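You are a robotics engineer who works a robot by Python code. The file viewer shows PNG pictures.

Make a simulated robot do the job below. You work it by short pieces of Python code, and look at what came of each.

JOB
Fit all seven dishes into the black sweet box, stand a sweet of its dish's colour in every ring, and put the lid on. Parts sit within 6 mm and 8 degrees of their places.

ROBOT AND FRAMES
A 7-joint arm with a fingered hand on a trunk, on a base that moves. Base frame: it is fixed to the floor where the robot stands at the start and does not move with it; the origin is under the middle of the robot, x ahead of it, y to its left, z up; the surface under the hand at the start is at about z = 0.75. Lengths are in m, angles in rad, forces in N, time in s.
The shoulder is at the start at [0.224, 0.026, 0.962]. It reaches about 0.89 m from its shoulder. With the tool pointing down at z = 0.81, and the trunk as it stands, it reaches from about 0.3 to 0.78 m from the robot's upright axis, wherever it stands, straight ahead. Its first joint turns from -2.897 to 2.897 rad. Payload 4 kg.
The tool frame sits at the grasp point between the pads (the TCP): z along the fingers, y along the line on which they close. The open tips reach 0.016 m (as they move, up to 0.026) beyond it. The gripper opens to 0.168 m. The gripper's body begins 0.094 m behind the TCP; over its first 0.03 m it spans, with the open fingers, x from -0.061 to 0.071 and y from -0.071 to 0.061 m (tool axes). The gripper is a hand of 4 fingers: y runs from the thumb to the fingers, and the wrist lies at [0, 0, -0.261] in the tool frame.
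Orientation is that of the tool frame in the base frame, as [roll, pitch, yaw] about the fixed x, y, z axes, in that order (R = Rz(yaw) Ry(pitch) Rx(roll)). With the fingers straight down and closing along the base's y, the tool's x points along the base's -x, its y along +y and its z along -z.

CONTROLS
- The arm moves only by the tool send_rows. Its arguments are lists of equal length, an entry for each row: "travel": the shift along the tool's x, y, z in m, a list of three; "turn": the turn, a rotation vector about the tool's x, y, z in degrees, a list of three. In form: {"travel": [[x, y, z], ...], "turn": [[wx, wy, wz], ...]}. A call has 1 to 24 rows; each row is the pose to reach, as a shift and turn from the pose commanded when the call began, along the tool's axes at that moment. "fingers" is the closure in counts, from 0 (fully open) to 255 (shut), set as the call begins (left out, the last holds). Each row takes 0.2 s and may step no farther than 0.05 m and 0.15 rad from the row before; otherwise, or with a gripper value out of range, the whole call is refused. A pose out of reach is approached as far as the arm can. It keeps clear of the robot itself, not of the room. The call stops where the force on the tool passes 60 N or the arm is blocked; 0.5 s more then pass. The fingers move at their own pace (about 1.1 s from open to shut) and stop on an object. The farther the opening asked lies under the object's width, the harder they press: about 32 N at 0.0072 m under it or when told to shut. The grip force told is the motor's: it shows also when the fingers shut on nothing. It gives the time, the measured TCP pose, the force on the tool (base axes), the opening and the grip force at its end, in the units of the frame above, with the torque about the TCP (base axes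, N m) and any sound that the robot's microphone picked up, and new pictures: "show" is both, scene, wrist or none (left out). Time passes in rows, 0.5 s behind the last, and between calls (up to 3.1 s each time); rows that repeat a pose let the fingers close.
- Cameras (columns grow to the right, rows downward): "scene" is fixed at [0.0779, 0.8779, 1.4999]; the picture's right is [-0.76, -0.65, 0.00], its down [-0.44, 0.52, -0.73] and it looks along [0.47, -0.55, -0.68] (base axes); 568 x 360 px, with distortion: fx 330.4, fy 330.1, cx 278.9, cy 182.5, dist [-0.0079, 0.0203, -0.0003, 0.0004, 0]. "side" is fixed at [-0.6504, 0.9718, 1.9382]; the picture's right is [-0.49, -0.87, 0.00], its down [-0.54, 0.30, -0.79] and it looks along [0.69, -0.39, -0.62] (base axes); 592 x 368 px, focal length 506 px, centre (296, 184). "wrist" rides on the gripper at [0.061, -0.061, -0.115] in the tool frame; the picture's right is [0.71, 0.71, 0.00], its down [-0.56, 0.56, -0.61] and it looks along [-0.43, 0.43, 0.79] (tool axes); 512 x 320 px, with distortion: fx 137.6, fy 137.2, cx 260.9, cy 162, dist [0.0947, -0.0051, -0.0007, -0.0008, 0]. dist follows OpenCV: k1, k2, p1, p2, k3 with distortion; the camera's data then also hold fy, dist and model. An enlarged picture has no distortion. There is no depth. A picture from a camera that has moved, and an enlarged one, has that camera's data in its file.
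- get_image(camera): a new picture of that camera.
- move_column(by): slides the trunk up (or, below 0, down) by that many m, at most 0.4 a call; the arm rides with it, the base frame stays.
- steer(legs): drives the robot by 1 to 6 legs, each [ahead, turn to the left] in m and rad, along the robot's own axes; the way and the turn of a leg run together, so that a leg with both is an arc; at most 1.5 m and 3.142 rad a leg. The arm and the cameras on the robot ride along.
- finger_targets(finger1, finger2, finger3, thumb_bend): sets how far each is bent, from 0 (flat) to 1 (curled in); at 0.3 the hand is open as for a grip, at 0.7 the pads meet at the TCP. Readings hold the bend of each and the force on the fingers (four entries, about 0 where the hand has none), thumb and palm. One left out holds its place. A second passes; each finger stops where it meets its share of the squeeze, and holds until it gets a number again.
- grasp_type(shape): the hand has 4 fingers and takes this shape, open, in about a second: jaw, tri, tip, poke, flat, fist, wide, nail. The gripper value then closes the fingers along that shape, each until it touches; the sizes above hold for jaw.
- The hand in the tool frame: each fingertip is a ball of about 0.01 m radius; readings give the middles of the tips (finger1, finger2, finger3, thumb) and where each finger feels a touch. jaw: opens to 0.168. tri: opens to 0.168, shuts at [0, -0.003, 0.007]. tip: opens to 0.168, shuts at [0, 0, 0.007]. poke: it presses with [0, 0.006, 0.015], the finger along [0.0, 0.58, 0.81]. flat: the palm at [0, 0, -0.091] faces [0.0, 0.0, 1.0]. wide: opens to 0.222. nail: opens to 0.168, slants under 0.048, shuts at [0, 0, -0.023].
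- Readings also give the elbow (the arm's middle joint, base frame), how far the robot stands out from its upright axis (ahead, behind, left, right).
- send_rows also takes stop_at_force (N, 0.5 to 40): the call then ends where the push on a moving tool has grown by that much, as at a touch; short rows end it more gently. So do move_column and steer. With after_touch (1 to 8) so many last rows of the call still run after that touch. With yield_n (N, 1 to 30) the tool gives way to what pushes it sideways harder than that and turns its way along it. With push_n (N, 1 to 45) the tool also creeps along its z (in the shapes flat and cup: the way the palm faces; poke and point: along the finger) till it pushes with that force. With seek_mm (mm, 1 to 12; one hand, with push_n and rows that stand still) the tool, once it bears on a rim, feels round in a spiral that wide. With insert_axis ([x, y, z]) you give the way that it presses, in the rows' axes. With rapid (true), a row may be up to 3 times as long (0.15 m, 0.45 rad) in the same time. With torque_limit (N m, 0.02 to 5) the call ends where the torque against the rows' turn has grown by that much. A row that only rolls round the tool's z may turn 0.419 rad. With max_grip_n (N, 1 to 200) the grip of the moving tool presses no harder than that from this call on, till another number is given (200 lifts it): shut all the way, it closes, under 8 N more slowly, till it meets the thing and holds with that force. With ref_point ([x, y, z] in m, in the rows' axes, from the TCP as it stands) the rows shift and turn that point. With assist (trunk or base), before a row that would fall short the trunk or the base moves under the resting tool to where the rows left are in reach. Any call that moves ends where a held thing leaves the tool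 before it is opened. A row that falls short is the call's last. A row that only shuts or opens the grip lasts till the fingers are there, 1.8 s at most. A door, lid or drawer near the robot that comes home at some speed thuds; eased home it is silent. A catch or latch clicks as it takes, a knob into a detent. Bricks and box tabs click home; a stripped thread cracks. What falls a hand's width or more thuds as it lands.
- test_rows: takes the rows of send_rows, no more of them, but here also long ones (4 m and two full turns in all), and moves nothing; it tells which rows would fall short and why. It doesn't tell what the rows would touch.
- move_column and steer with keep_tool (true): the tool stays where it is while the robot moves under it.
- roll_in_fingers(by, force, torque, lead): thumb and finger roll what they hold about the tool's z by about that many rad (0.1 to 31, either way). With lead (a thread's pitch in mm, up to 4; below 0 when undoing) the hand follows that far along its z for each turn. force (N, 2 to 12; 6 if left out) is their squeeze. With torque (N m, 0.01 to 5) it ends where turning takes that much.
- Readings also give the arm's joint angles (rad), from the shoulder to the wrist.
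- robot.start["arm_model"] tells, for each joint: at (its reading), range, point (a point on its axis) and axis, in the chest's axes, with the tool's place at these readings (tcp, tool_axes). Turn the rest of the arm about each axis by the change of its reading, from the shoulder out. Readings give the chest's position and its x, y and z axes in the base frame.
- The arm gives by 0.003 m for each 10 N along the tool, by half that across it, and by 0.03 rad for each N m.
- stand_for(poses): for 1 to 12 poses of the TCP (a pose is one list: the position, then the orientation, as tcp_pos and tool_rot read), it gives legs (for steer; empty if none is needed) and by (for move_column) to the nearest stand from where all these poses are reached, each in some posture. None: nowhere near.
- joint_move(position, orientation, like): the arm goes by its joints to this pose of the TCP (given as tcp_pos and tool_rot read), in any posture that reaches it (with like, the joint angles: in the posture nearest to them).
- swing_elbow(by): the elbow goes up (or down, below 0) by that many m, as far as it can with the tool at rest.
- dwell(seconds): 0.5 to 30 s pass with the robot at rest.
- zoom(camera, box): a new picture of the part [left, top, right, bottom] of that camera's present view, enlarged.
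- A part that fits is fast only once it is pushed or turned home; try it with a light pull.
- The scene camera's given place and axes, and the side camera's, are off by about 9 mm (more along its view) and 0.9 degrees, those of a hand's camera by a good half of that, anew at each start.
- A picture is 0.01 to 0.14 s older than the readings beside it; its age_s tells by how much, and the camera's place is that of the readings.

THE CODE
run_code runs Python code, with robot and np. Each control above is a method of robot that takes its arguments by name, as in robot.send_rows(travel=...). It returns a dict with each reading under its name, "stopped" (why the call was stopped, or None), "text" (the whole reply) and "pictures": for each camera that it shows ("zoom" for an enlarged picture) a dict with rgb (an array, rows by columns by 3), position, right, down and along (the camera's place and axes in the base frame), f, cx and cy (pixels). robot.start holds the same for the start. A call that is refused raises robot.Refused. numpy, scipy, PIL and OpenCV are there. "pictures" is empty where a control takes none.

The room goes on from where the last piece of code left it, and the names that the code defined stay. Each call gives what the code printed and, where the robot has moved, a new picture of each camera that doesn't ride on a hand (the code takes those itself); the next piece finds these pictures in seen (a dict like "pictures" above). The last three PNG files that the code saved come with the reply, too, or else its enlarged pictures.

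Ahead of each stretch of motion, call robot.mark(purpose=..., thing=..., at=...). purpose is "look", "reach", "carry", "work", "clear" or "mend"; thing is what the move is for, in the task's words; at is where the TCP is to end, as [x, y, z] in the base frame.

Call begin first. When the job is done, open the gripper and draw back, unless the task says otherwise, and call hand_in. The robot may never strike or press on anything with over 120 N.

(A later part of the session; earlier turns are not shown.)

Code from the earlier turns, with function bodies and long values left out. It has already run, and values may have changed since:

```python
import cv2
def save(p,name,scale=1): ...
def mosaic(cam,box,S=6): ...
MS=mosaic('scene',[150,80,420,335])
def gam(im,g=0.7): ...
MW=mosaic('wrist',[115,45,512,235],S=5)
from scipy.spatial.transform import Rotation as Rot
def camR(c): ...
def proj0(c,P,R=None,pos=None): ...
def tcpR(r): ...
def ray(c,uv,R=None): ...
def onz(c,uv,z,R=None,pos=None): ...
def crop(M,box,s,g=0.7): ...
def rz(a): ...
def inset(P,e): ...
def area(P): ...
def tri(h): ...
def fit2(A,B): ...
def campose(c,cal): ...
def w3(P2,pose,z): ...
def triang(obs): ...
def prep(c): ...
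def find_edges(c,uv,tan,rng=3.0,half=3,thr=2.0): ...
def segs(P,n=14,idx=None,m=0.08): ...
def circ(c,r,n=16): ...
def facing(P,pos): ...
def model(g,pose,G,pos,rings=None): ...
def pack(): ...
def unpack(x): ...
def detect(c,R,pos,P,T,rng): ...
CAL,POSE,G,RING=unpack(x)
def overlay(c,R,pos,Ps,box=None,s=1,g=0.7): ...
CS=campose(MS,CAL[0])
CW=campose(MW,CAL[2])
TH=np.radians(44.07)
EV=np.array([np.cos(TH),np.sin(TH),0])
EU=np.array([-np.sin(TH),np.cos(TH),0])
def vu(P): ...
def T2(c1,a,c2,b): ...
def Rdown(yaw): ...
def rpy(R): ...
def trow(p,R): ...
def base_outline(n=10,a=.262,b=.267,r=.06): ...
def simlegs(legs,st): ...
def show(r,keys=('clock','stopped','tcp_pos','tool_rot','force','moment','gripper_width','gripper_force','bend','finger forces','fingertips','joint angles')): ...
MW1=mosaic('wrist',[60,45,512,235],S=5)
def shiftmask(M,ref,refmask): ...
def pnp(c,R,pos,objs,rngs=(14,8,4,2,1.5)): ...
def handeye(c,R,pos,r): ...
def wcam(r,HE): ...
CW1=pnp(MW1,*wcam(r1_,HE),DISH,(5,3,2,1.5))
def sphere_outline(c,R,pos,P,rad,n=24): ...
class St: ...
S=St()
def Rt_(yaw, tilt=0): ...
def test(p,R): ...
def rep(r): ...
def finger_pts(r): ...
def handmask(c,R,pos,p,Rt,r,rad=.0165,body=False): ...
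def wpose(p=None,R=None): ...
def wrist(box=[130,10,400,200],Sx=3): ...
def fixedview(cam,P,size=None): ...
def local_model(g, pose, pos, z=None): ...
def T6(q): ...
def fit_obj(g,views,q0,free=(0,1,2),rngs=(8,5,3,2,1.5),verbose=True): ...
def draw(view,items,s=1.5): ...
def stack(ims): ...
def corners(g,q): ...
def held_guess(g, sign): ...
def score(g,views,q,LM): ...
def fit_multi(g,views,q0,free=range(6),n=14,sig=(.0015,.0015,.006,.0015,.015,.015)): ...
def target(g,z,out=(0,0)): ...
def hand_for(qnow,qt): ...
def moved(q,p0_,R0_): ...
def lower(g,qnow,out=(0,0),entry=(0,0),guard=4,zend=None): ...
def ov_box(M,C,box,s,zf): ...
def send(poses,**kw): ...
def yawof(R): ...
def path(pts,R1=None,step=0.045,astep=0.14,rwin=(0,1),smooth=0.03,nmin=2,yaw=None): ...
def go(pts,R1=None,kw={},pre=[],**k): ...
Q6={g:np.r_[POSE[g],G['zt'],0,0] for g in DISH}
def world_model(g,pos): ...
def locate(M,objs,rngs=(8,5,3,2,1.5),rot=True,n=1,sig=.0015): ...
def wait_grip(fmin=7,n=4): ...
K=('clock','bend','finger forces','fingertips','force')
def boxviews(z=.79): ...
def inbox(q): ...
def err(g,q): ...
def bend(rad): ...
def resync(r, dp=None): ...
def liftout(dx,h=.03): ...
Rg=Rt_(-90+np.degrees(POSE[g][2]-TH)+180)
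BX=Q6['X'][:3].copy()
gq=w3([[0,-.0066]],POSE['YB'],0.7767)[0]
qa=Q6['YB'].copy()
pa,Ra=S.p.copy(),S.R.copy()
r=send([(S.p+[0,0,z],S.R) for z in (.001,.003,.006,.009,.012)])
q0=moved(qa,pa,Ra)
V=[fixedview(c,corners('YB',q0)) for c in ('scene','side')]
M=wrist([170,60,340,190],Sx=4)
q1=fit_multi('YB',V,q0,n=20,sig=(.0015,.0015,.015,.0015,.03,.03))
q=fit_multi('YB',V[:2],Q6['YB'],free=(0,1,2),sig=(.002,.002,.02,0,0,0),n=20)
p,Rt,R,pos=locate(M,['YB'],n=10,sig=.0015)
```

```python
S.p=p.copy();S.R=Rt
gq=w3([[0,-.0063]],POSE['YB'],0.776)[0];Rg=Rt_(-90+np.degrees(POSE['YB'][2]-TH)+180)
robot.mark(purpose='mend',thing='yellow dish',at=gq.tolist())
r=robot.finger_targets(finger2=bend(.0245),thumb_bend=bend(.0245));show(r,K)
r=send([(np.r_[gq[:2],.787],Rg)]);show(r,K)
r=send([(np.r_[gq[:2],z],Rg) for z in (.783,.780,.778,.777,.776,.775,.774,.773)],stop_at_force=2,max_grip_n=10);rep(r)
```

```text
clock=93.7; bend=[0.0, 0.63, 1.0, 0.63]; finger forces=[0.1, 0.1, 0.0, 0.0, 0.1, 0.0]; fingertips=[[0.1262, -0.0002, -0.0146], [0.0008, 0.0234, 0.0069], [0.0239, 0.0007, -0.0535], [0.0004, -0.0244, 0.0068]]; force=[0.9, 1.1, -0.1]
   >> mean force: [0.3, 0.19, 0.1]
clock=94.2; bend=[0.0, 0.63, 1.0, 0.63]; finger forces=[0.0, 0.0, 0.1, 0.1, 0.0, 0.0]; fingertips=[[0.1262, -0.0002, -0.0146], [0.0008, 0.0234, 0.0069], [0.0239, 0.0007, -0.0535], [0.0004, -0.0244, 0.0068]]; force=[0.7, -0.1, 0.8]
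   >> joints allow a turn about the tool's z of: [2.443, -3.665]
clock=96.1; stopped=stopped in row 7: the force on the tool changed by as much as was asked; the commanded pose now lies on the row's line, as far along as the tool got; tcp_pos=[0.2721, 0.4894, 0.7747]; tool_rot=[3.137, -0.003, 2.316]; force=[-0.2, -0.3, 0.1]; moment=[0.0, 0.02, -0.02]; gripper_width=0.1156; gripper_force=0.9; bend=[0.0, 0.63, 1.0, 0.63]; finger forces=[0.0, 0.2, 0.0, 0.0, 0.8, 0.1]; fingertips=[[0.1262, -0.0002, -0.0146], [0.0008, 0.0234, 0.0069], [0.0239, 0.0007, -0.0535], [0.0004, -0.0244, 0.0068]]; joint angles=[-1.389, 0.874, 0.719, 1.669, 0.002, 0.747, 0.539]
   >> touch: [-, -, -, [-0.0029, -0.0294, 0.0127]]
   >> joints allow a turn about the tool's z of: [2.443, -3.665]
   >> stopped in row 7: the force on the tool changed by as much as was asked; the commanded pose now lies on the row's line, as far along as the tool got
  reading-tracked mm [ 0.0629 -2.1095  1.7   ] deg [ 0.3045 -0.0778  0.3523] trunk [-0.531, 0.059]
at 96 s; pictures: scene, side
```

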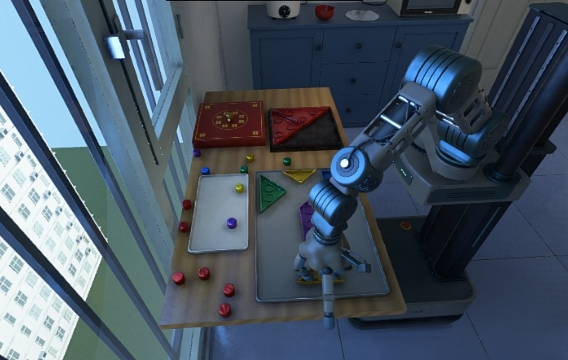

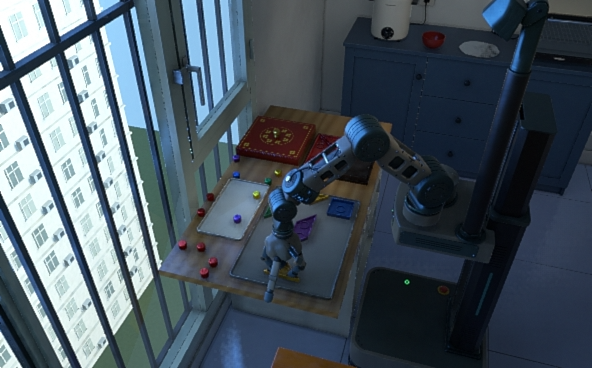

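```python
S.p[2]=0.7741
r=robot.finger_targets(finger2=bend(.014),thumb_bend=bend(.014));show(r,K)
r=robot.dwell(seconds=.6);show(r,K+('tcp_pos',));S.r=r
```

```text
clock=97.4; bend=[0.0, 0.66, 1.0, 0.65]; finger forces=[0.1, 1.9, 0.1, 0.0, 1.4, 0.1]; fingertips=[[0.1262, -0.0002, -0.0146], [-0.0003, 0.018, 0.0068], [0.0239, 0.0007, -0.0535], [0.0003, -0.0207, 0.0074]]; force=[0.1, 0.4, 3.1]
   >> mean force: [-0.25, 0.16, 2.3]
   >> touch: [-, [-0.0022, 0.013, 0.0141], -, [-0.0006, -0.0203, 0.0181]]
clock=98.0; bend=[0.0, 0.67, 1.0, 0.65]; finger forces=[0.1, 2.3, 0.1, 0.1, 1.5, 0.0]; fingertips=[[0.1262, -0.0002, -0.0146], [-0.0003, 0.0151, 0.0071], [0.0239, 0.0007, -0.0535], [0.0003, -0.0207, 0.0074]]; force=[1.2, 0.4, 2.7]; tcp_pos=[0.2726, 0.4898, 0.7771]
   >> mean force: [0.67, 0.95, 2.75]
   >> touch: [-, [-0.0008, 0.0106, 0.0145], -, [-0.0017, -0.0188, 0.0159]]
at 98 s; pictures: scene, side
```

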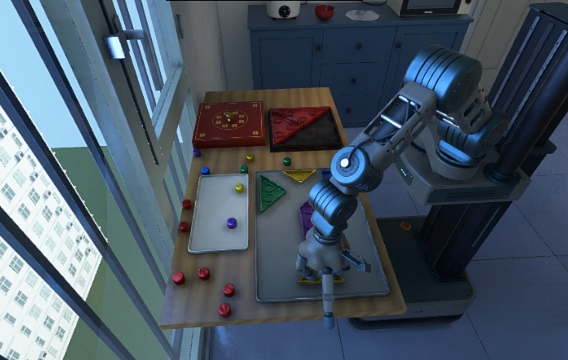

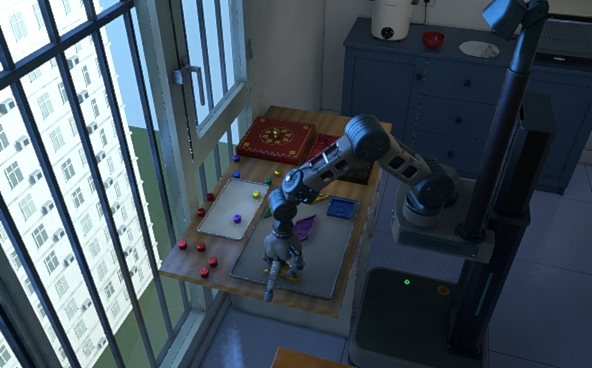

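```python
V=[fixedview(c,corners('YB',Q6['YB'])) for c in ('scene','side')];M=wrist([190,70,330,190],Sx=6)
q=fit_multi('YB',V,Q6['YB'],free=(0,1,2),sig=(.002,.002,.02,0,0,0),n=12);Q6['YB']=q.copy();POSE['YB']=q[:3].copy()
p,Rt,R,pos=locate(M,['YB'],n=10,sig=.0015);print(p,S.p)
tp=np.array(r['fingertips'])@Rt.T+p;print('tips in dish frame',((tp[[1,3]]-[q[0],q[1],.7587])@rz(q[2]))*1000)
save(stack([crop(V[0][0],(100,100,470,300),3),crop(V[1][0],(120,100,490,300),3),draw((M,R,pos),[('YB',q)],1.2)]),'a.png')
```

```text
scores [36, 36, 36, 36, 36, 28]
  YB: vu [535.2882 157.1585] yaw -181.66 z 772.6 tilt [0. 0.] n [18, 25] med 0.18
  vision-tracked vu mm [-0.1771 -0.5827  1.4954] deg [ 0.0061 -0.0024  0.2859] score [20, 20, 20, 19, 16, 16, 14, 12, 7, 7] of 31
[0.2723 0.491  0.7756] [0.272  0.4915 0.7741]
tips in dish frame [[-16.7745  -6.0029   9.796 ]
 [ 19.0275  -6.4632   9.4946]]
at 98 s; pictures: none, as the robot has not moved
```

View /workdir/runs/start0/a.png

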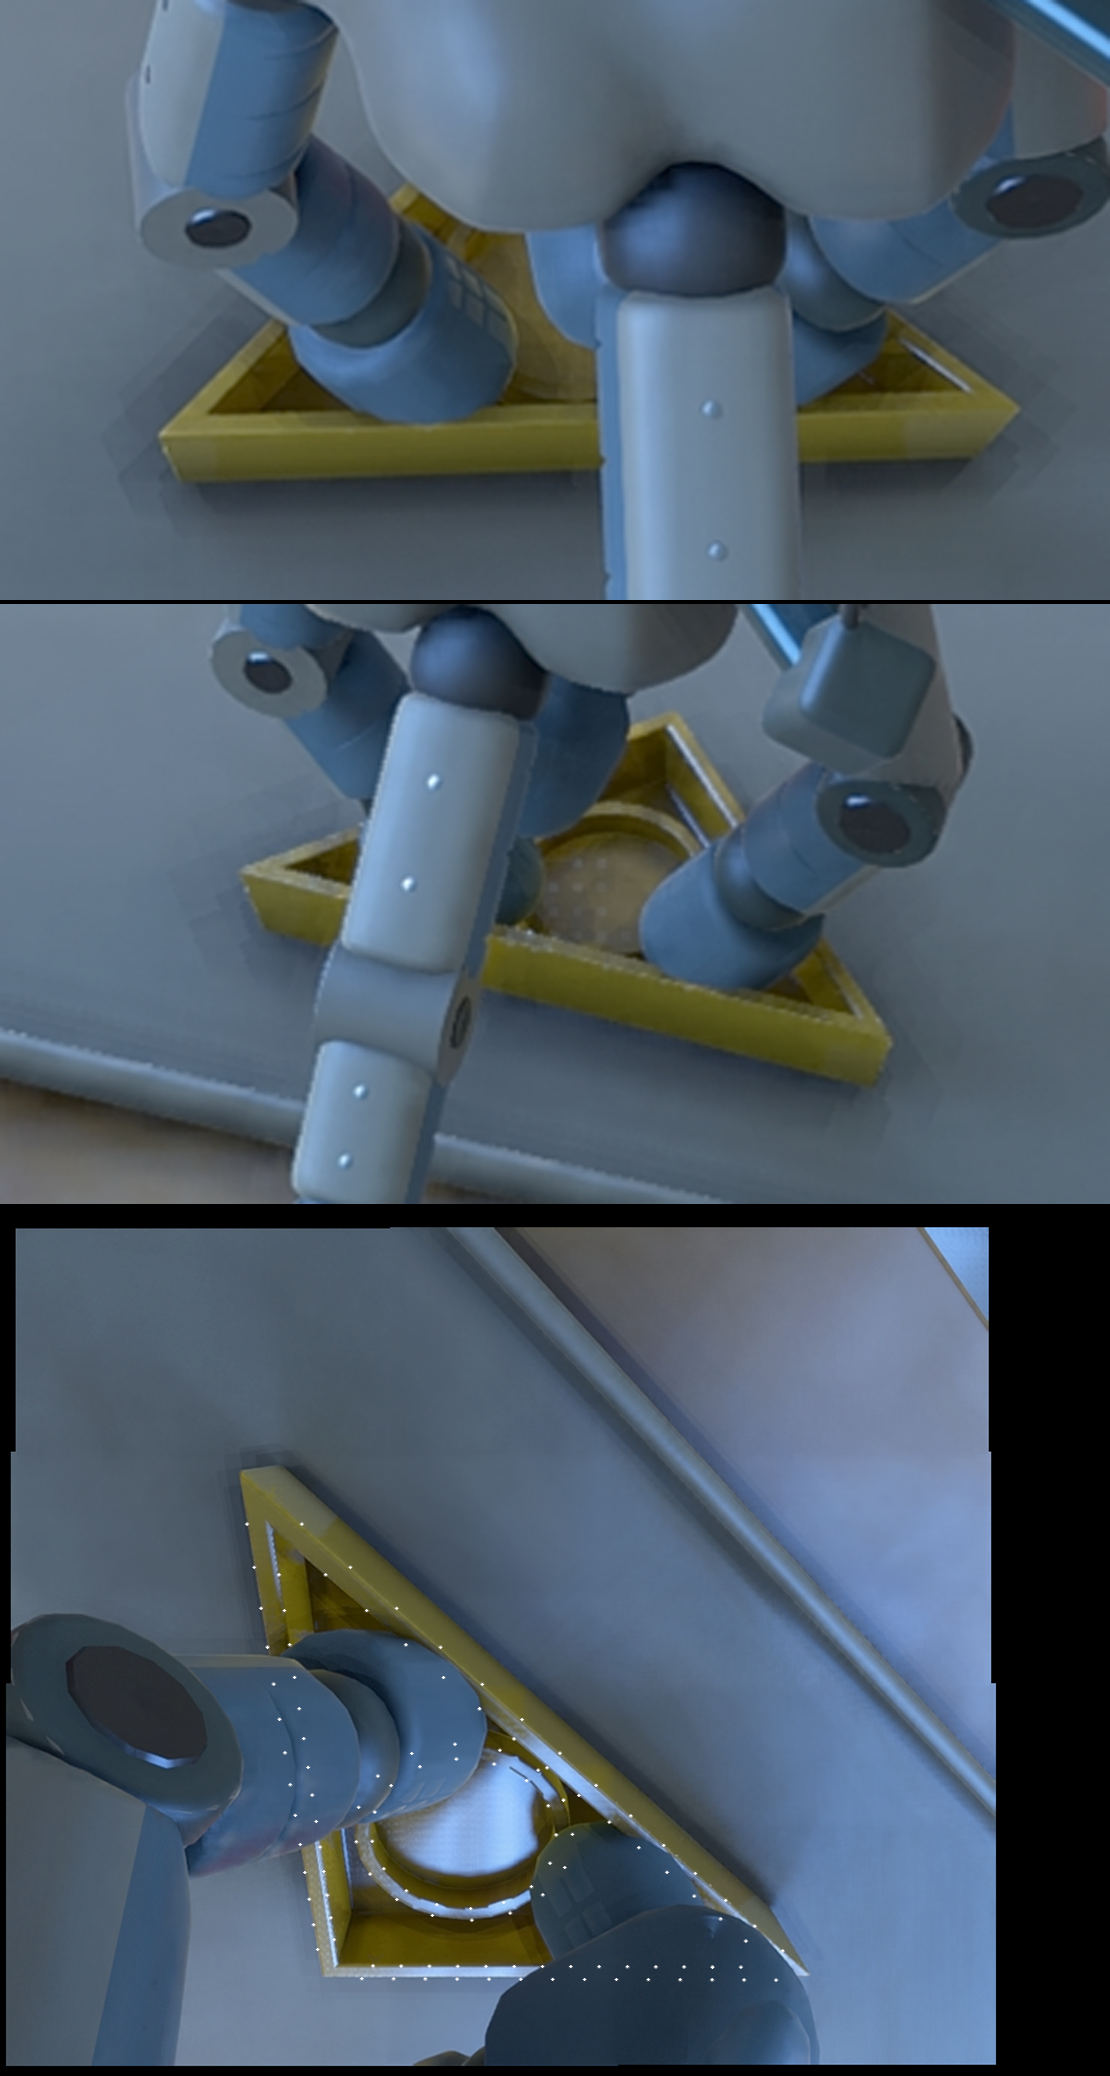

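```python
def orth(M,C,z,v0,v1,u0,u1,res=.00025):
    vv,uu=np.meshgrid(np.arange(v1,v0,-res),np.arange(u0,u1,res));P=vv[...,None]*EV+uu[...,None]*EU+[0,0,z]
    uv=proj0(M,P,*C).astype(np.float32);return cv2.remap(gam(M['rgb'],.6),uv[...,0],uv[...,1],cv2.INTER_CUBIC)
# tray rim: outer top edge seen from the wrist (start) and the two fixed cameras
save(stack([crop(MS,(610,510,1010,640),3,.6),crop(MS,(1000,505,1260,680),4,.6),crop(MS,(620,1220,820,1350),4,.6)]),'a.png')
save(stack([crop(MW,(820,230,1120,730),2.2,.6)]),'b.png')
save(stack([crop(MW1,(660,20,1400,640),1.6,.6)]),'c.png')
```

```text
at 98 s; pictures: a.png, b.png, c.png
```

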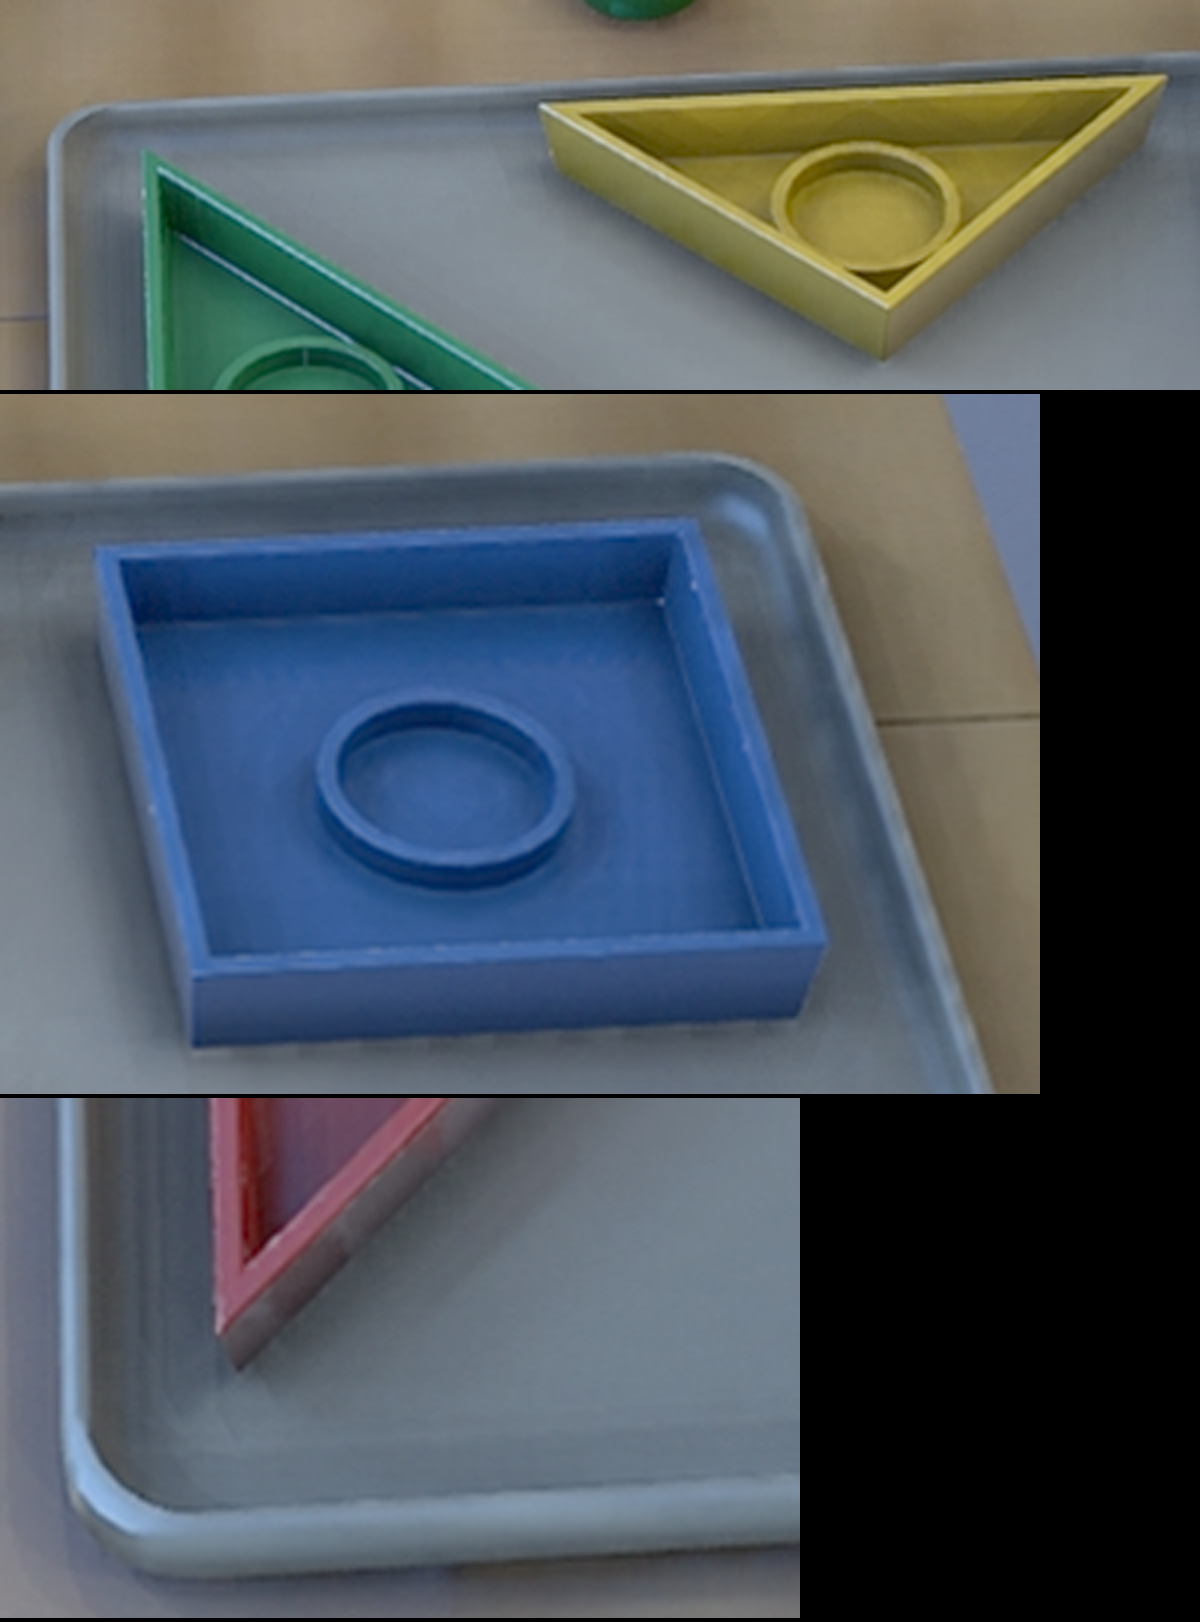

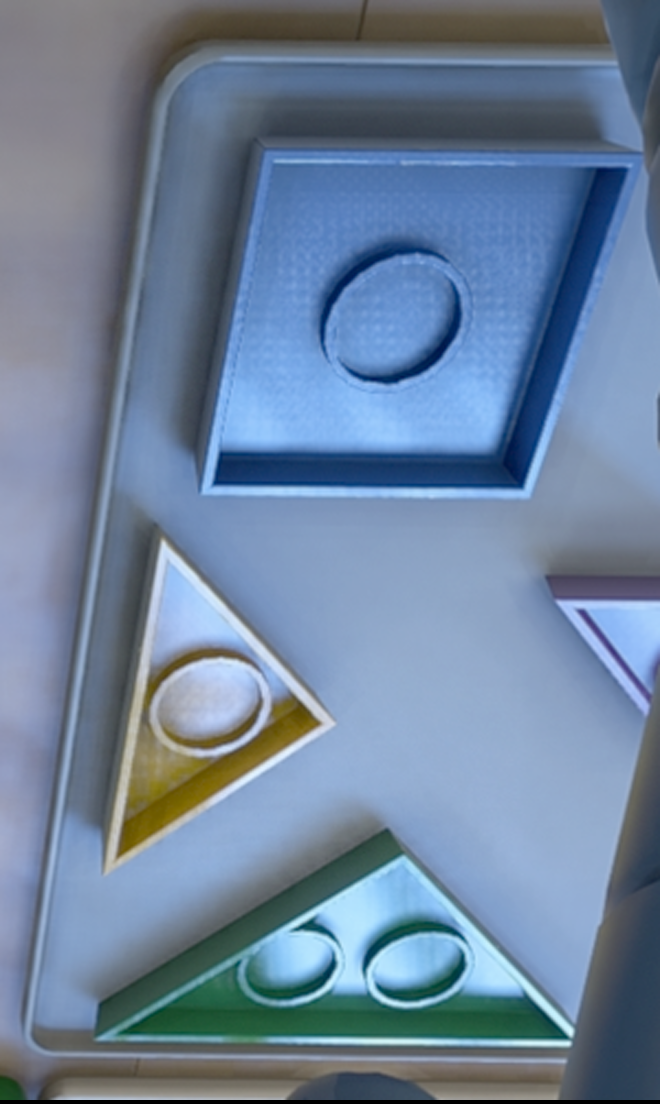

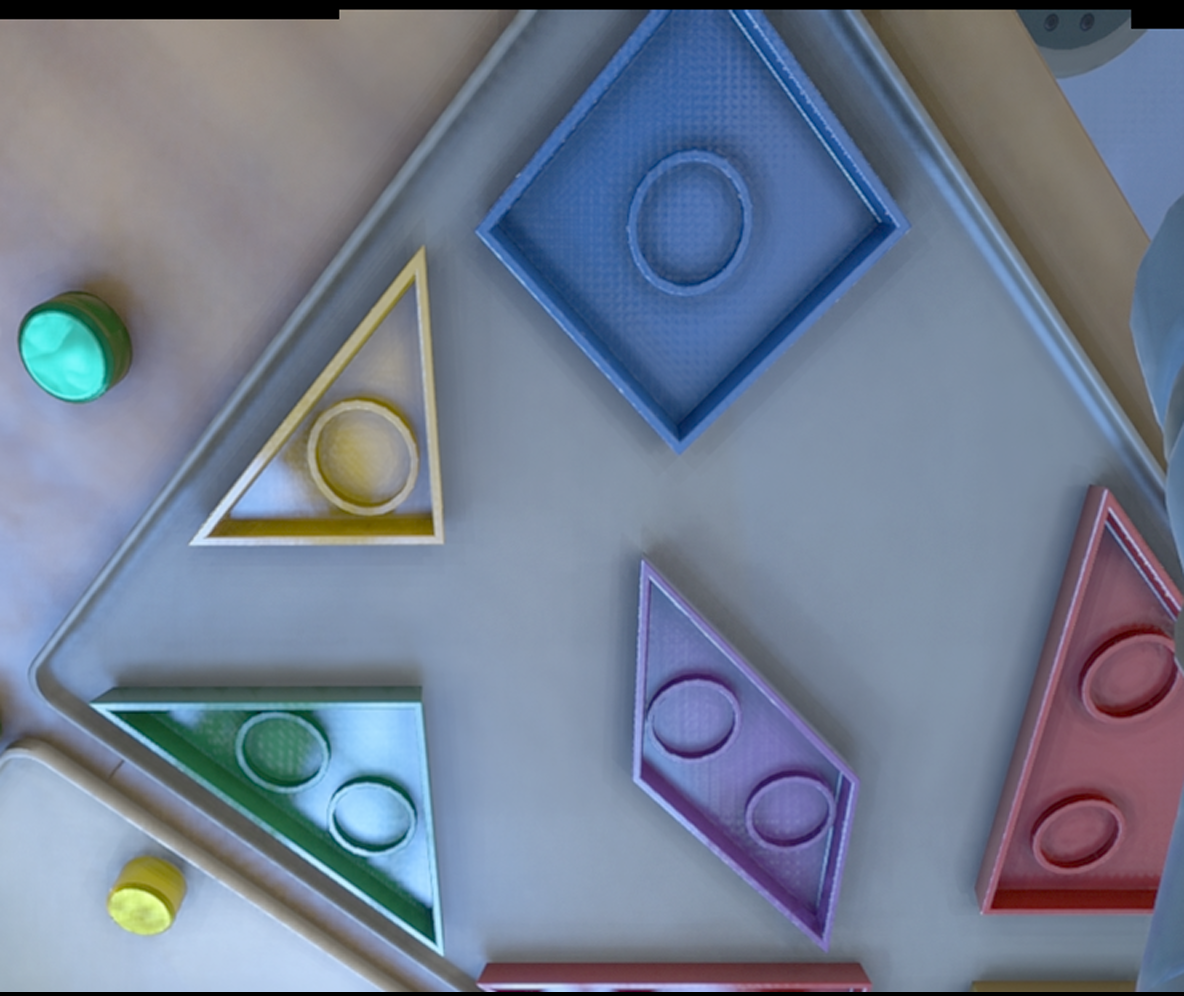

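```python
for z in (.760,.763,.766,.769):
    a=vu(onz(MS,(610+400/3,510+97/3),z,*CS));b=vu(onz(MW1,(660+306/1.6,20+303/1.6),z,*CW1));b2=vu(onz(MW,(820+104/2.2,230+500/2.2),z,*CW))
    c=vu(onz(MS,(610+55/3,510+250/3),z,*CS));d=vu(onz(MW,(820+300/2.2,230+1050/2.2),z,*CW))
    e=vu(onz(MS,(1000+905/4,505+(850-394)/4),z,*CS));f=vu(onz(MW,(820+450/2.2,230+54/2.2),z,*CW))
    print(z,'-u rim',a[1],b[1],b2[1],'| +v rim',c[0],d[0],'| -v rim',e[0],f[0])
for g in ('YA','G','B','P'): print(g,[vu(c[:2]).round(4).tolist() for c in corners(g,Q6[g])])
```

```text
0.76 -u rim -0.24776035945686414 -0.244596630476296 -0.24321964862532433 | +v rim 0.6940405992166698 0.6956096521852849 | -v rim 0.37402171270936857 0.3762200632508867
0.763 -u rim -0.24439186857514555 -0.2444983750027388 -0.24387345802451063 | +v rim 0.6938977844419426 0.6923043539236144 | -v rim 0.3751778873018305 0.37558060357342854
0.766 -u rim -0.24102337769342713 -0.24440011952918148 -0.24452726742369688 | +v rim 0.6937549696672154 0.6889990556619441 | -v rim 0.3763340618942925 0.3749411438959703
0.769 -u rim -0.23765488681170863 -0.2443018640556243 -0.24518107682288326 | +v rim 0.6936121548924884 0.6856937574002737 | -v rim 0.3774902364867544 0.37430168421851207
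YA [[0.4868, -0.2309], [0.6068, -0.2308], [0.5468, -0.1708]]
G [[0.6785, -0.2254], [0.6784, -0.0557], [0.5936, -0.1406]]
B [[0.477, -0.1383], [0.3922, -0.1384], [0.3923, -0.2232], [0.4771, -0.2232]]
P [[0.5649, -0.0654], [0.5649, 0.0546], [0.5049, -0.0054], [0.5049, -0.1254]]
at 98 s; pictures: none, as the robot has not moved
```

```python
S.p=np.array([p[0],p[1],0.7745])
g='YB';gq=w3([[0,-.0017]],POSE[g],0.7755)[0];Rg=Rt_(-45+np.degrees(POSE[g][2]-TH)+180)
robot.mark(purpose='mend',thing='yellow dish',at=gq.tolist())
off=S.p-np.array(r['tcp_pos']);off[2]=-.0005;top=S.p+[0,0,.032]
r=send(path([top],step=.015));show(r,('stopped',)+K)
if r['stopped']:
    S.p=np.array(r['tcp_pos'])+off;r=send(path([top],step=.015));show(r,('stopped',)+K)
r=robot.grasp_type(shape='jaw');show(r,K)
def cnt(rad): return int(round(255*(0.094-rad)/0.084))
r=go([np.r_[gq[:2],.806],np.r_[gq[:2],.797]],Rg,kw=dict(fingers=cnt(.046),max_grip_n=14),smooth=.004);rep(r)
M=wrist([150,40,370,200],Sx=4);p,Rt,R,pos=locate(M,['YB','P'],n=10)
V=[fixedview(c,corners('YB',Q6['YB'])) for c in ('scene','side')]
q=fit_multi('YB',V,Q6['YB'],free=(0,1,2),n=6)
save(stack([draw(V[0],[('YB',q)],1.2),draw((M,R,pos),[('YB',q)],1)]),'a.png')
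```

```text
stopped=stopped in row 3: the held thing left the tool; the commanded pose is now the measured one; clock=99.0; bend=[0.0, 0.68, 1.0, 0.65]; finger forces=[0.0, 0.0, 0.1, 0.1, 0.1, 0.0]; fingertips=[[0.1262, -0.0002, -0.0146], [-0.0003, 0.0138, 0.0063], [0.0239, 0.0007, -0.0535], [0.0001, -0.0212, 0.0075]]; force=[-0.6, 0.0, 0.5]
   >> joints allow a turn about the tool's z of: [2.443, -3.665]
   >> stopped in row 3: the held thing left the tool; the commanded pose is now the measured one
stopped=None; clock=99.9; bend=[0.0, 0.68, 1.0, 0.65]; finger forces=[0.0, 0.1, 0.0, 0.0, 0.0, 0.0]; fingertips=[[0.1262, -0.0002, -0.0146], [-0.0003, 0.0138, 0.0063], [0.0239, 0.0007, -0.0535], [0.0001, -0.0212, 0.0075]]; force=[0.5, -0.2, -0.1]
   >> joints allow a turn about the tool's z of: [2.443, -3.665]
clock=100.8; bend=[0.32, 0.33, 0.33, 0.31]; finger forces=[0.0, 0.1, 0.1, 0.0, 0.1, 0.0]; fingertips=[[0.0892, -0.0003, 0.0071], [-0.0005, 0.0871, 0.0082], [-0.0858, -0.0004, 0.0086], [0.0002, -0.0908, 0.008]]; force=[0.0, 0.8, 0.3]
clock=102.5; stopped=None; tcp_pos=[0.2749, 0.4867, 0.7978]; tool_rot=[3.136, -0.001, 3.105]; force=[-0.4, -0.1, -1.1]; moment=[0.01, 0.03, 0.03]; gripper_width=0.0741; gripper_force=3.1; bend=[0.52, 0.52, 0.52, 0.53]; finger forces=[0.0, 0.1, 0.0, 0.0, 0.0, 0.0]; fingertips=[[0.0482, -0.0007, 0.0067], [-0.0003, 0.0486, 0.0071], [-0.0479, 0.0009, 0.0069], [-0.0001, -0.0468, 0.0068]]; joint angles=[-1.288, 0.757, 0.625, 1.747, -0.005, 0.764, -0.23]
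   >> joints allow a turn about the tool's z of: [3.316, -2.967]
  reading-tracked mm [0.7565 0.2153 0.8   ] deg [0.3225 0.0441 0.4966] trunk [-0.531, 0.059]
  vision-tracked vu mm [3.0022 1.3823 0.0344] deg [-0.0057  0.0031  0.752 ] score [63, 55, 55, 55, 55, 44, 44, 42, 40, 36] of 97
  scores [106, 106, 54, 54, 54, 40]
  YB: vu [532.6573 156.5185] yaw -182.05 z 772.6 tilt [0. 0.] n [60, 59] med 0.13
at 102 s; pictures: scene, side, a.png
```

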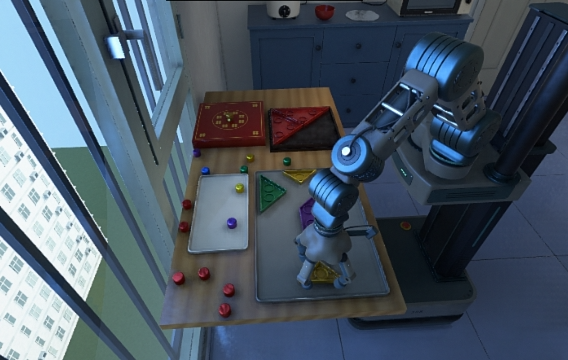

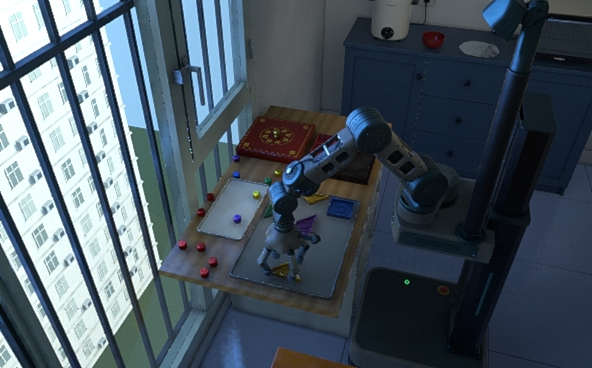

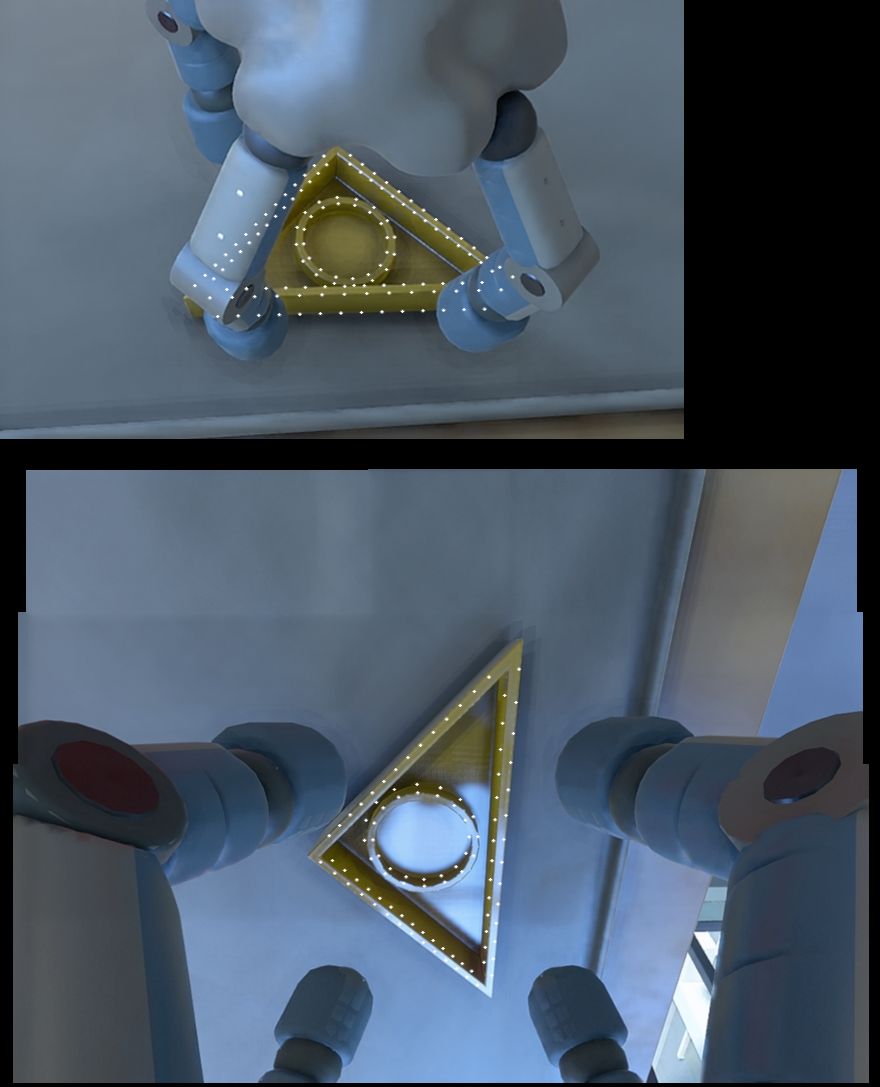

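```python
Q6['YB']=q.copy();POSE['YB']=q[:3].copy()
def blendR(r,k=.6): S.R=Rot.from_rotvec(k*Rot.from_matrix(tcpR(r)@S.R.T).as_rotvec()).as_matrix()@S.R
blendR(r,.8)
p,Rt,R,pos=locate(M,['YB','P'],n=10);S.p,S.R=p,Rt
gq=w3([[0,-.0017]],POSE[g],0.7758)[0];Rg=Rt_(-45+np.degrees(POSE[g][2]-TH)+180)
r=send([(np.r_[gq[:2],z],Rg) for z in (.794,.787,.781,.777,.7758)]);show(r,K)
r=send([(S.p,S.R)],fingers=cnt(.030),max_grip_n=14);rep(r)
```

```text
vision-tracked vu mm [ 0.3972  0.6349 -0.0584] deg [-0.0167  0.0169 -0.0095] score [62, 62, 62, 62, 62, 62, 50, 47, 47, 44] of 97
clock=103.7; bend=[0.53, 0.53, 0.53, 0.53]; finger forces=[0.0, 0.0, 0.0, 0.0, 0.0, 0.0]; fingertips=[[0.0447, 0.0, 0.0066], [0.001, 0.0451, 0.0069], [-0.0451, 0.0002, 0.007], [0.0002, -0.0444, 0.0058]]; force=[0.3, 0.2, -0.1]
   >> joints allow a turn about the tool's z of: [3.316, -2.967]
clock=105.0; stopped=None; tcp_pos=[0.2736, 0.4829, 0.7768]; tool_rot=[-3.14, 0.003, 3.09]; force=[-0.7, 0.7, 0.2]; moment=[-0.04, 0.0, -0.03]; gripper_width=0.0545; gripper_force=14.0; bend=[0.6, 0.6, 0.58, 0.57]; finger forces=[8.5, 9.0, 12.6, 0.0, 12.6, 0.1]; fingertips=[[0.0307, 0.0005, 0.005], [-0.0006, 0.0311, 0.0049], [-0.0356, -0.0003, 0.0063], [-0.0003, -0.0349, 0.006]]; joint angles=[-1.33, 0.803, 0.682, 1.733, 0.005, 0.726, -0.227]
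   >> mean force: [0.13, 0.24, 0.11]
   >> touch: [[0.0277, -0.0022, 0.0058], [-0.0033, 0.0275, 0.0053], [-0.0294, -0.0007, 0.0054], [-0.0002, -0.0293, 0.0072]]
   >> joints allow a turn about the tool's z of: [3.316, -2.967]
  reading-tracked mm [ 0.893  -1.3028  1.    ] deg [-0.1    -0.1669  0.026 ] trunk [-0.531, 0.059]
at 105 s; pictures: scene, side
```

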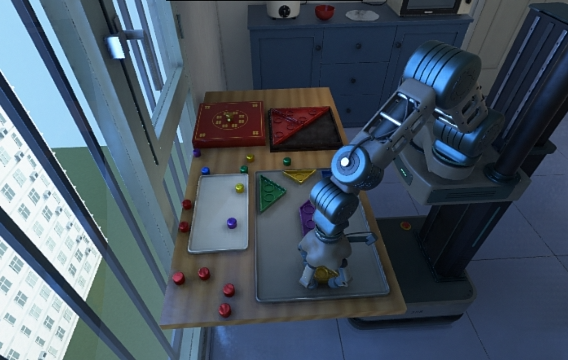

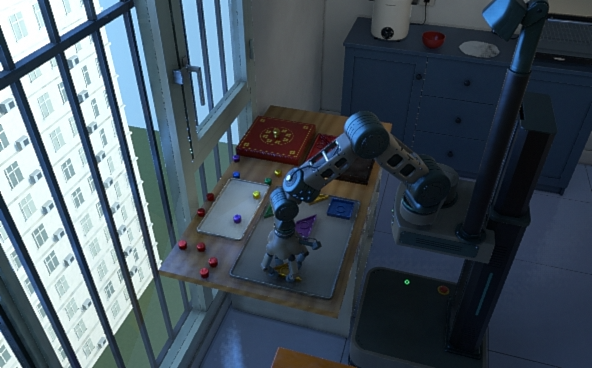

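```python
robot.mark(purpose='carry',thing='yellow dish',at=w3([[.06,.102]],BX,.795)[0].tolist())
qa=Q6['YB'].copy();pa,Ra=S.p.copy(),S.R.copy()
r=send([(S.p+[0,0,z],S.R) for z in (.002,.007,.015,.024)]);rep(r)
q0=moved(qa,pa,Ra)
M=wrist([170,60,350,200],Sx=4);V=[fixedview(c,corners('YB',q0)) for c in ('scene','side')]+[(M,*wpose())]
q1=fit_multi('YB',V,q0,n=20,sig=(.0015,.0015,.015,.001,.02,.02));print(vu(q0[:2])*1000,q0[3])
save(stack([draw(V[0],[('YB',q1)],1.2),draw(V[2],[('YB',q1)],1)]),'a.png')
```

```text
clock=106.3; stopped=None; tcp_pos=[0.274, 0.4811, 0.8002]; tool_rot=[3.141, 0.003, 3.09]; force=[-0.1, -0.1, -1.1]; moment=[-0.02, 0.03, 0.02]; gripper_width=0.0545; gripper_force=13.6; bend=[0.6, 0.6, 0.58, 0.57]; finger forces=[8.1, 8.9, 12.5, 0.0, 12.4, 0.0]; fingertips=[[0.0307, 0.0005, 0.005], [-0.0006, 0.0311, 0.0049], [-0.0356, -0.0003, 0.0063], [-0.0003, -0.0349, 0.006]]; joint angles=[-1.326, 0.798, 0.621, 1.737, 0.005, 0.782, -0.225]
   >> touch: [[0.0279, -0.0027, 0.0061], [-0.0032, 0.0287, 0.0047], [-0.0283, -0.0007, 0.0055], [0.0004, -0.0297, 0.0067]]
   >> joints allow a turn about the tool's z of: [3.316, -2.967]
  reading-tracked mm [ 1.293  -3.1028  0.4   ] deg [ 0.025  -0.1734  0.0262] trunk [-0.531, 0.059]
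  scores [71, 71, 71, 71, 71, 71]
  YB: vu [532.2671 156.5136] yaw -181.56 z 797.6 tilt [ 1.4511 -1.0868] n [23, 24, 49] med 0.25
[532.6573 156.5185] 0.7965862934889074
at 106 s; pictures: scene, side, a.png
```

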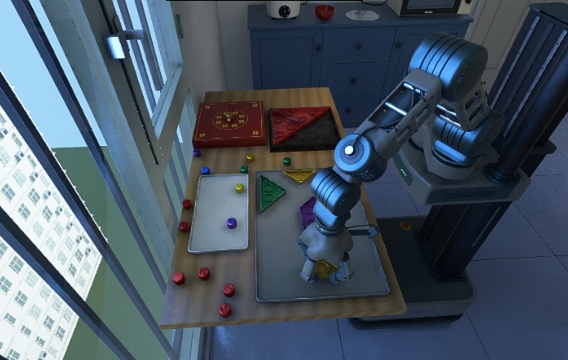

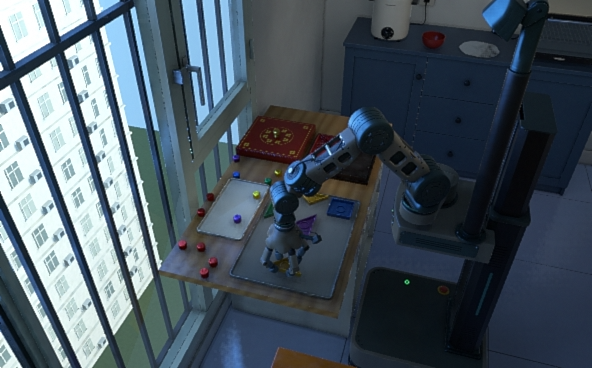

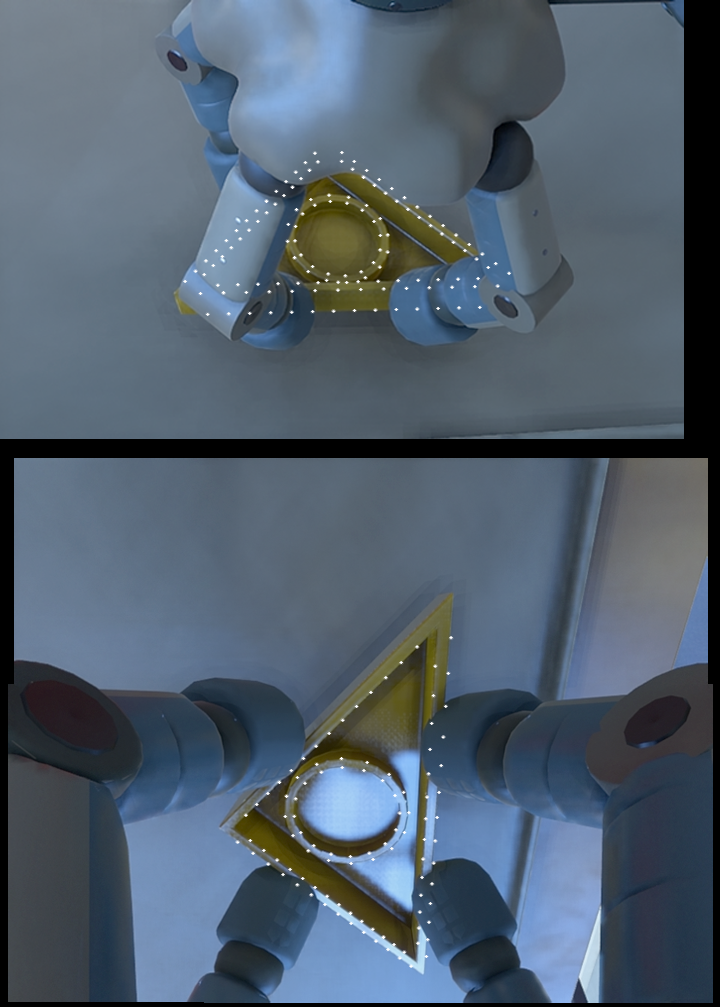

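```python
_hm=handmask
def handmask(c,R,pos,p,Rt,r,rad=.0148,body=False): return _hm(c,R,pos,p,Rt,r,rad,body)
M['mask']=handmask(M,*wpose(),S.p,S.R,S.r)
qw=fit_multi('YB',[V[2]],q1,n=16,sig=(.001,.001,.015,.001,.02,.02))
def carry(g,q1,out=(0,0),zc=.826,zh=.8045,thing=''):
    qt=target(g,zh,out);qf=q1.copy();ph,Rh=hand_for(qf,qt)
    robot.mark(purpose='carry',thing=thing,at=(ph-[0,0,zh-.791]).tolist())
    pa,Ra=S.p.copy(),S.R.copy()
    r=go([np.r_[S.p[:2],zc],np.r_[ph[:2],zc],ph],Rh,smooth=.03,rwin=(.06,.92));rep(r)
    return moved(q1,pa,Ra)
qf=qw.copy();qf[4:]*=.5
q0=carry('YB',qf,(0,.0003),thing='yellow dish')
def measure(g,q0,objs):
    M=wrist([120,0,420,200],Sx=4);V=boxviews()
    p,Rt,R,pos=locate(M,objs,n=8)
    pa,Ra=S.p.copy(),S.R.copy();S.p,S.R=p,Rt;q0=moved(q0,pa,Ra);W=(M,R,pos)
    sg=(.001,.001,.012,.001,.015,.015)
    qw=fit_multi(g,[W],q0,n=10,sig=sg);err(g,qw)
    qa=fit_multi(g,V+[W],qw,n=8,sig=sg);err(g,qa)
    save(stack([draw(V[0],[(g,qa)],1.4),draw(W,[(g,qa)]+[(k,Q6[k]) for k in objs],.8)]),'a.png')
    return qa
q1=measure('YB',q0,['RA','RB','X'])
```

```text
scores [40, 40, 40, 40, 39, 39]
  YB: vu [532.7928 156.2819] yaw -181.45 z 796.9 tilt [ 2.4902 -1.1404] n [58] med 0.30
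clock=110.0; stopped=None; tcp_pos=[0.6728, 0.116, 0.8094]; tool_rot=[-3.123, 0.011, 3.105]; force=[1.4, -0.1, 0.1]; moment=[0.01, 0.02, 0.01]; gripper_width=0.0561; gripper_force=14.3; bend=[0.6, 0.6, 0.58, 0.56]; finger forces=[7.5, 8.2, 13.6, 0.1, 12.6, 0.0]; fingertips=[[0.0324, -0.0004, 0.0058], [-0.0002, 0.0317, 0.0049], [-0.0344, 0.0, 0.0058], [-0.0003, -0.035, 0.0054]]; joint angles=[-0.532, 1.255, 0.52, 1.881, 0.026, 0.73, -1.504]
   >> touch: [[0.0293, -0.003, 0.0065], [-0.0029, 0.0288, 0.0042], [-0.029, -0.0005, 0.0047], [-0.0002, -0.0294, 0.0062]]
   >> joints allow a turn about the tool's z of: [4.538, -1.396]
  reading-tracked mm [ 0.2938 -0.1213  2.0463] deg [ 0.1967 -0.1142 -0.2709] trunk [-0.531, 0.059]
  vision-tracked vu mm [1.1169 0.1937 1.3284] deg [-0.0391  0.025  -0.3814] score [78, 78, 78, 78, 58, 58, 44, 42] of 117
  scores [42, 42, 42, 42, 42, 42]
  YB: vu [ 564.9895 -385.6364] yaw -180.73 z 806.8 tilt [-0.3814 -0.5713] n [60] med 0.22
  YB off nominal: v,u mm [0.9439 0.9858] yaw -0.43 z 806.8
  scores [103, 103, 103, 103, 103, 103]
  YB: vu [ 565.2932 -385.5536] yaw -180.85 z 806.1 tilt [-1.107  -1.2379] n [43, 38, 60] med 0.28
  YB off nominal: v,u mm [1.2471 1.07  ] yaw -0.55 z 806.1
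at 110 s; pictures: scene, side, a.png
```

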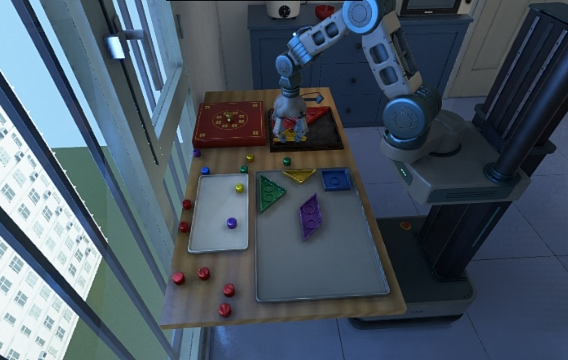

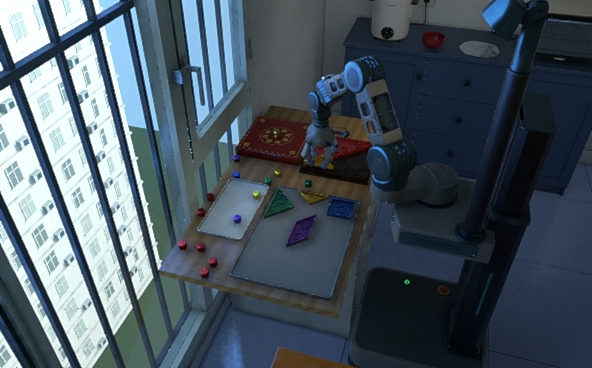

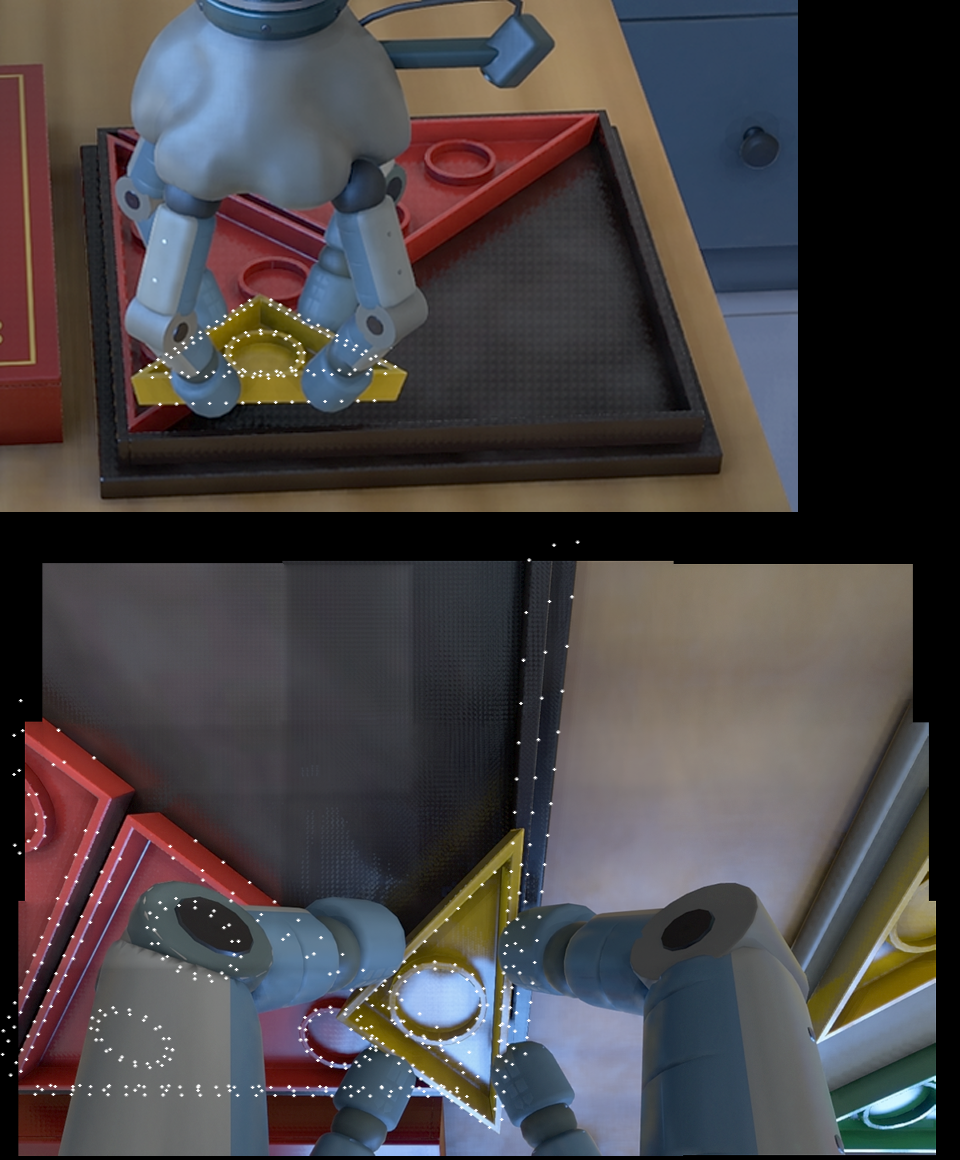

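```python
def lower2(g,qnow,out,zend=.7905,guard=2.5):
    zs=[min(qnow[3]-.001,.8015),.7985,.796,.794,.792,zend]
    ps=[hand_for(qnow,target(g,z,out)) for z in zs];pa,Ra=S.p.copy(),S.R.copy();off=S.p-np.array(S.r['tcp_pos'])
    r=send(ps,stop_at_force=guard);rep(r)
    if r['stopped']: S.p[2]=r['tcp_pos'][2]+off[2]
    return moved(qnow,pa,Ra)
q1[4:]*=.6
q0=lower2('YB',q1,(.0006,.0006))
V=boxviews();q2=fit_multi('YB',V,q0,n=8,sig=(.001,.001,.012,.001,.015,.015));err('YB',q2)
save(stack([draw(V[0],[('YB',q2)],1.6)]),'a.png')
```

```text
clock=111.7; stopped=None; tcp_pos=[0.6713, 0.1132, 0.7932]; tool_rot=[-3.121, -0.004, 3.12]; force=[0.5, -0.4, -1.0]; moment=[0.03, -0.02, 0.01]; gripper_width=0.0561; gripper_force=13.8; bend=[0.6, 0.6, 0.58, 0.56]; finger forces=[7.8, 7.9, 13.5, 0.0, 12.5, 0.1]; fingertips=[[0.0324, -0.0004, 0.0058], [-0.0002, 0.0317, 0.0049], [-0.0344, 0.0, 0.0058], [-0.0003, -0.035, 0.0054]]; joint angles=[-0.52, 1.244, 0.562, 1.878, 0.028, 0.707, -1.52]
   >> touch: [[0.0288, -0.0028, 0.0064], [-0.0034, 0.029, 0.0047], [-0.0289, -0.0002, 0.0056], [0.0001, -0.0288, 0.0061]]
   >> joints allow a turn about the tool's z of: [4.538, -1.396]
  reading-tracked mm [-1.7694 -3.0413  0.0502] deg [ 0.2028 -0.2357  0.4141] trunk [-0.531, 0.059]
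  scores [59, 59, 59, 59, 59, 58]
  YB: vu [ 563.5349 -386.3716] yaw -179.74 z 791.0 tilt [-0.5298 -1.0026] n [41, 42] med 0.24
  YB off nominal: v,u mm [-0.507   0.2431] yaw 0.56 z 791.0
at 112 s; pictures: scene, side, a.png
```

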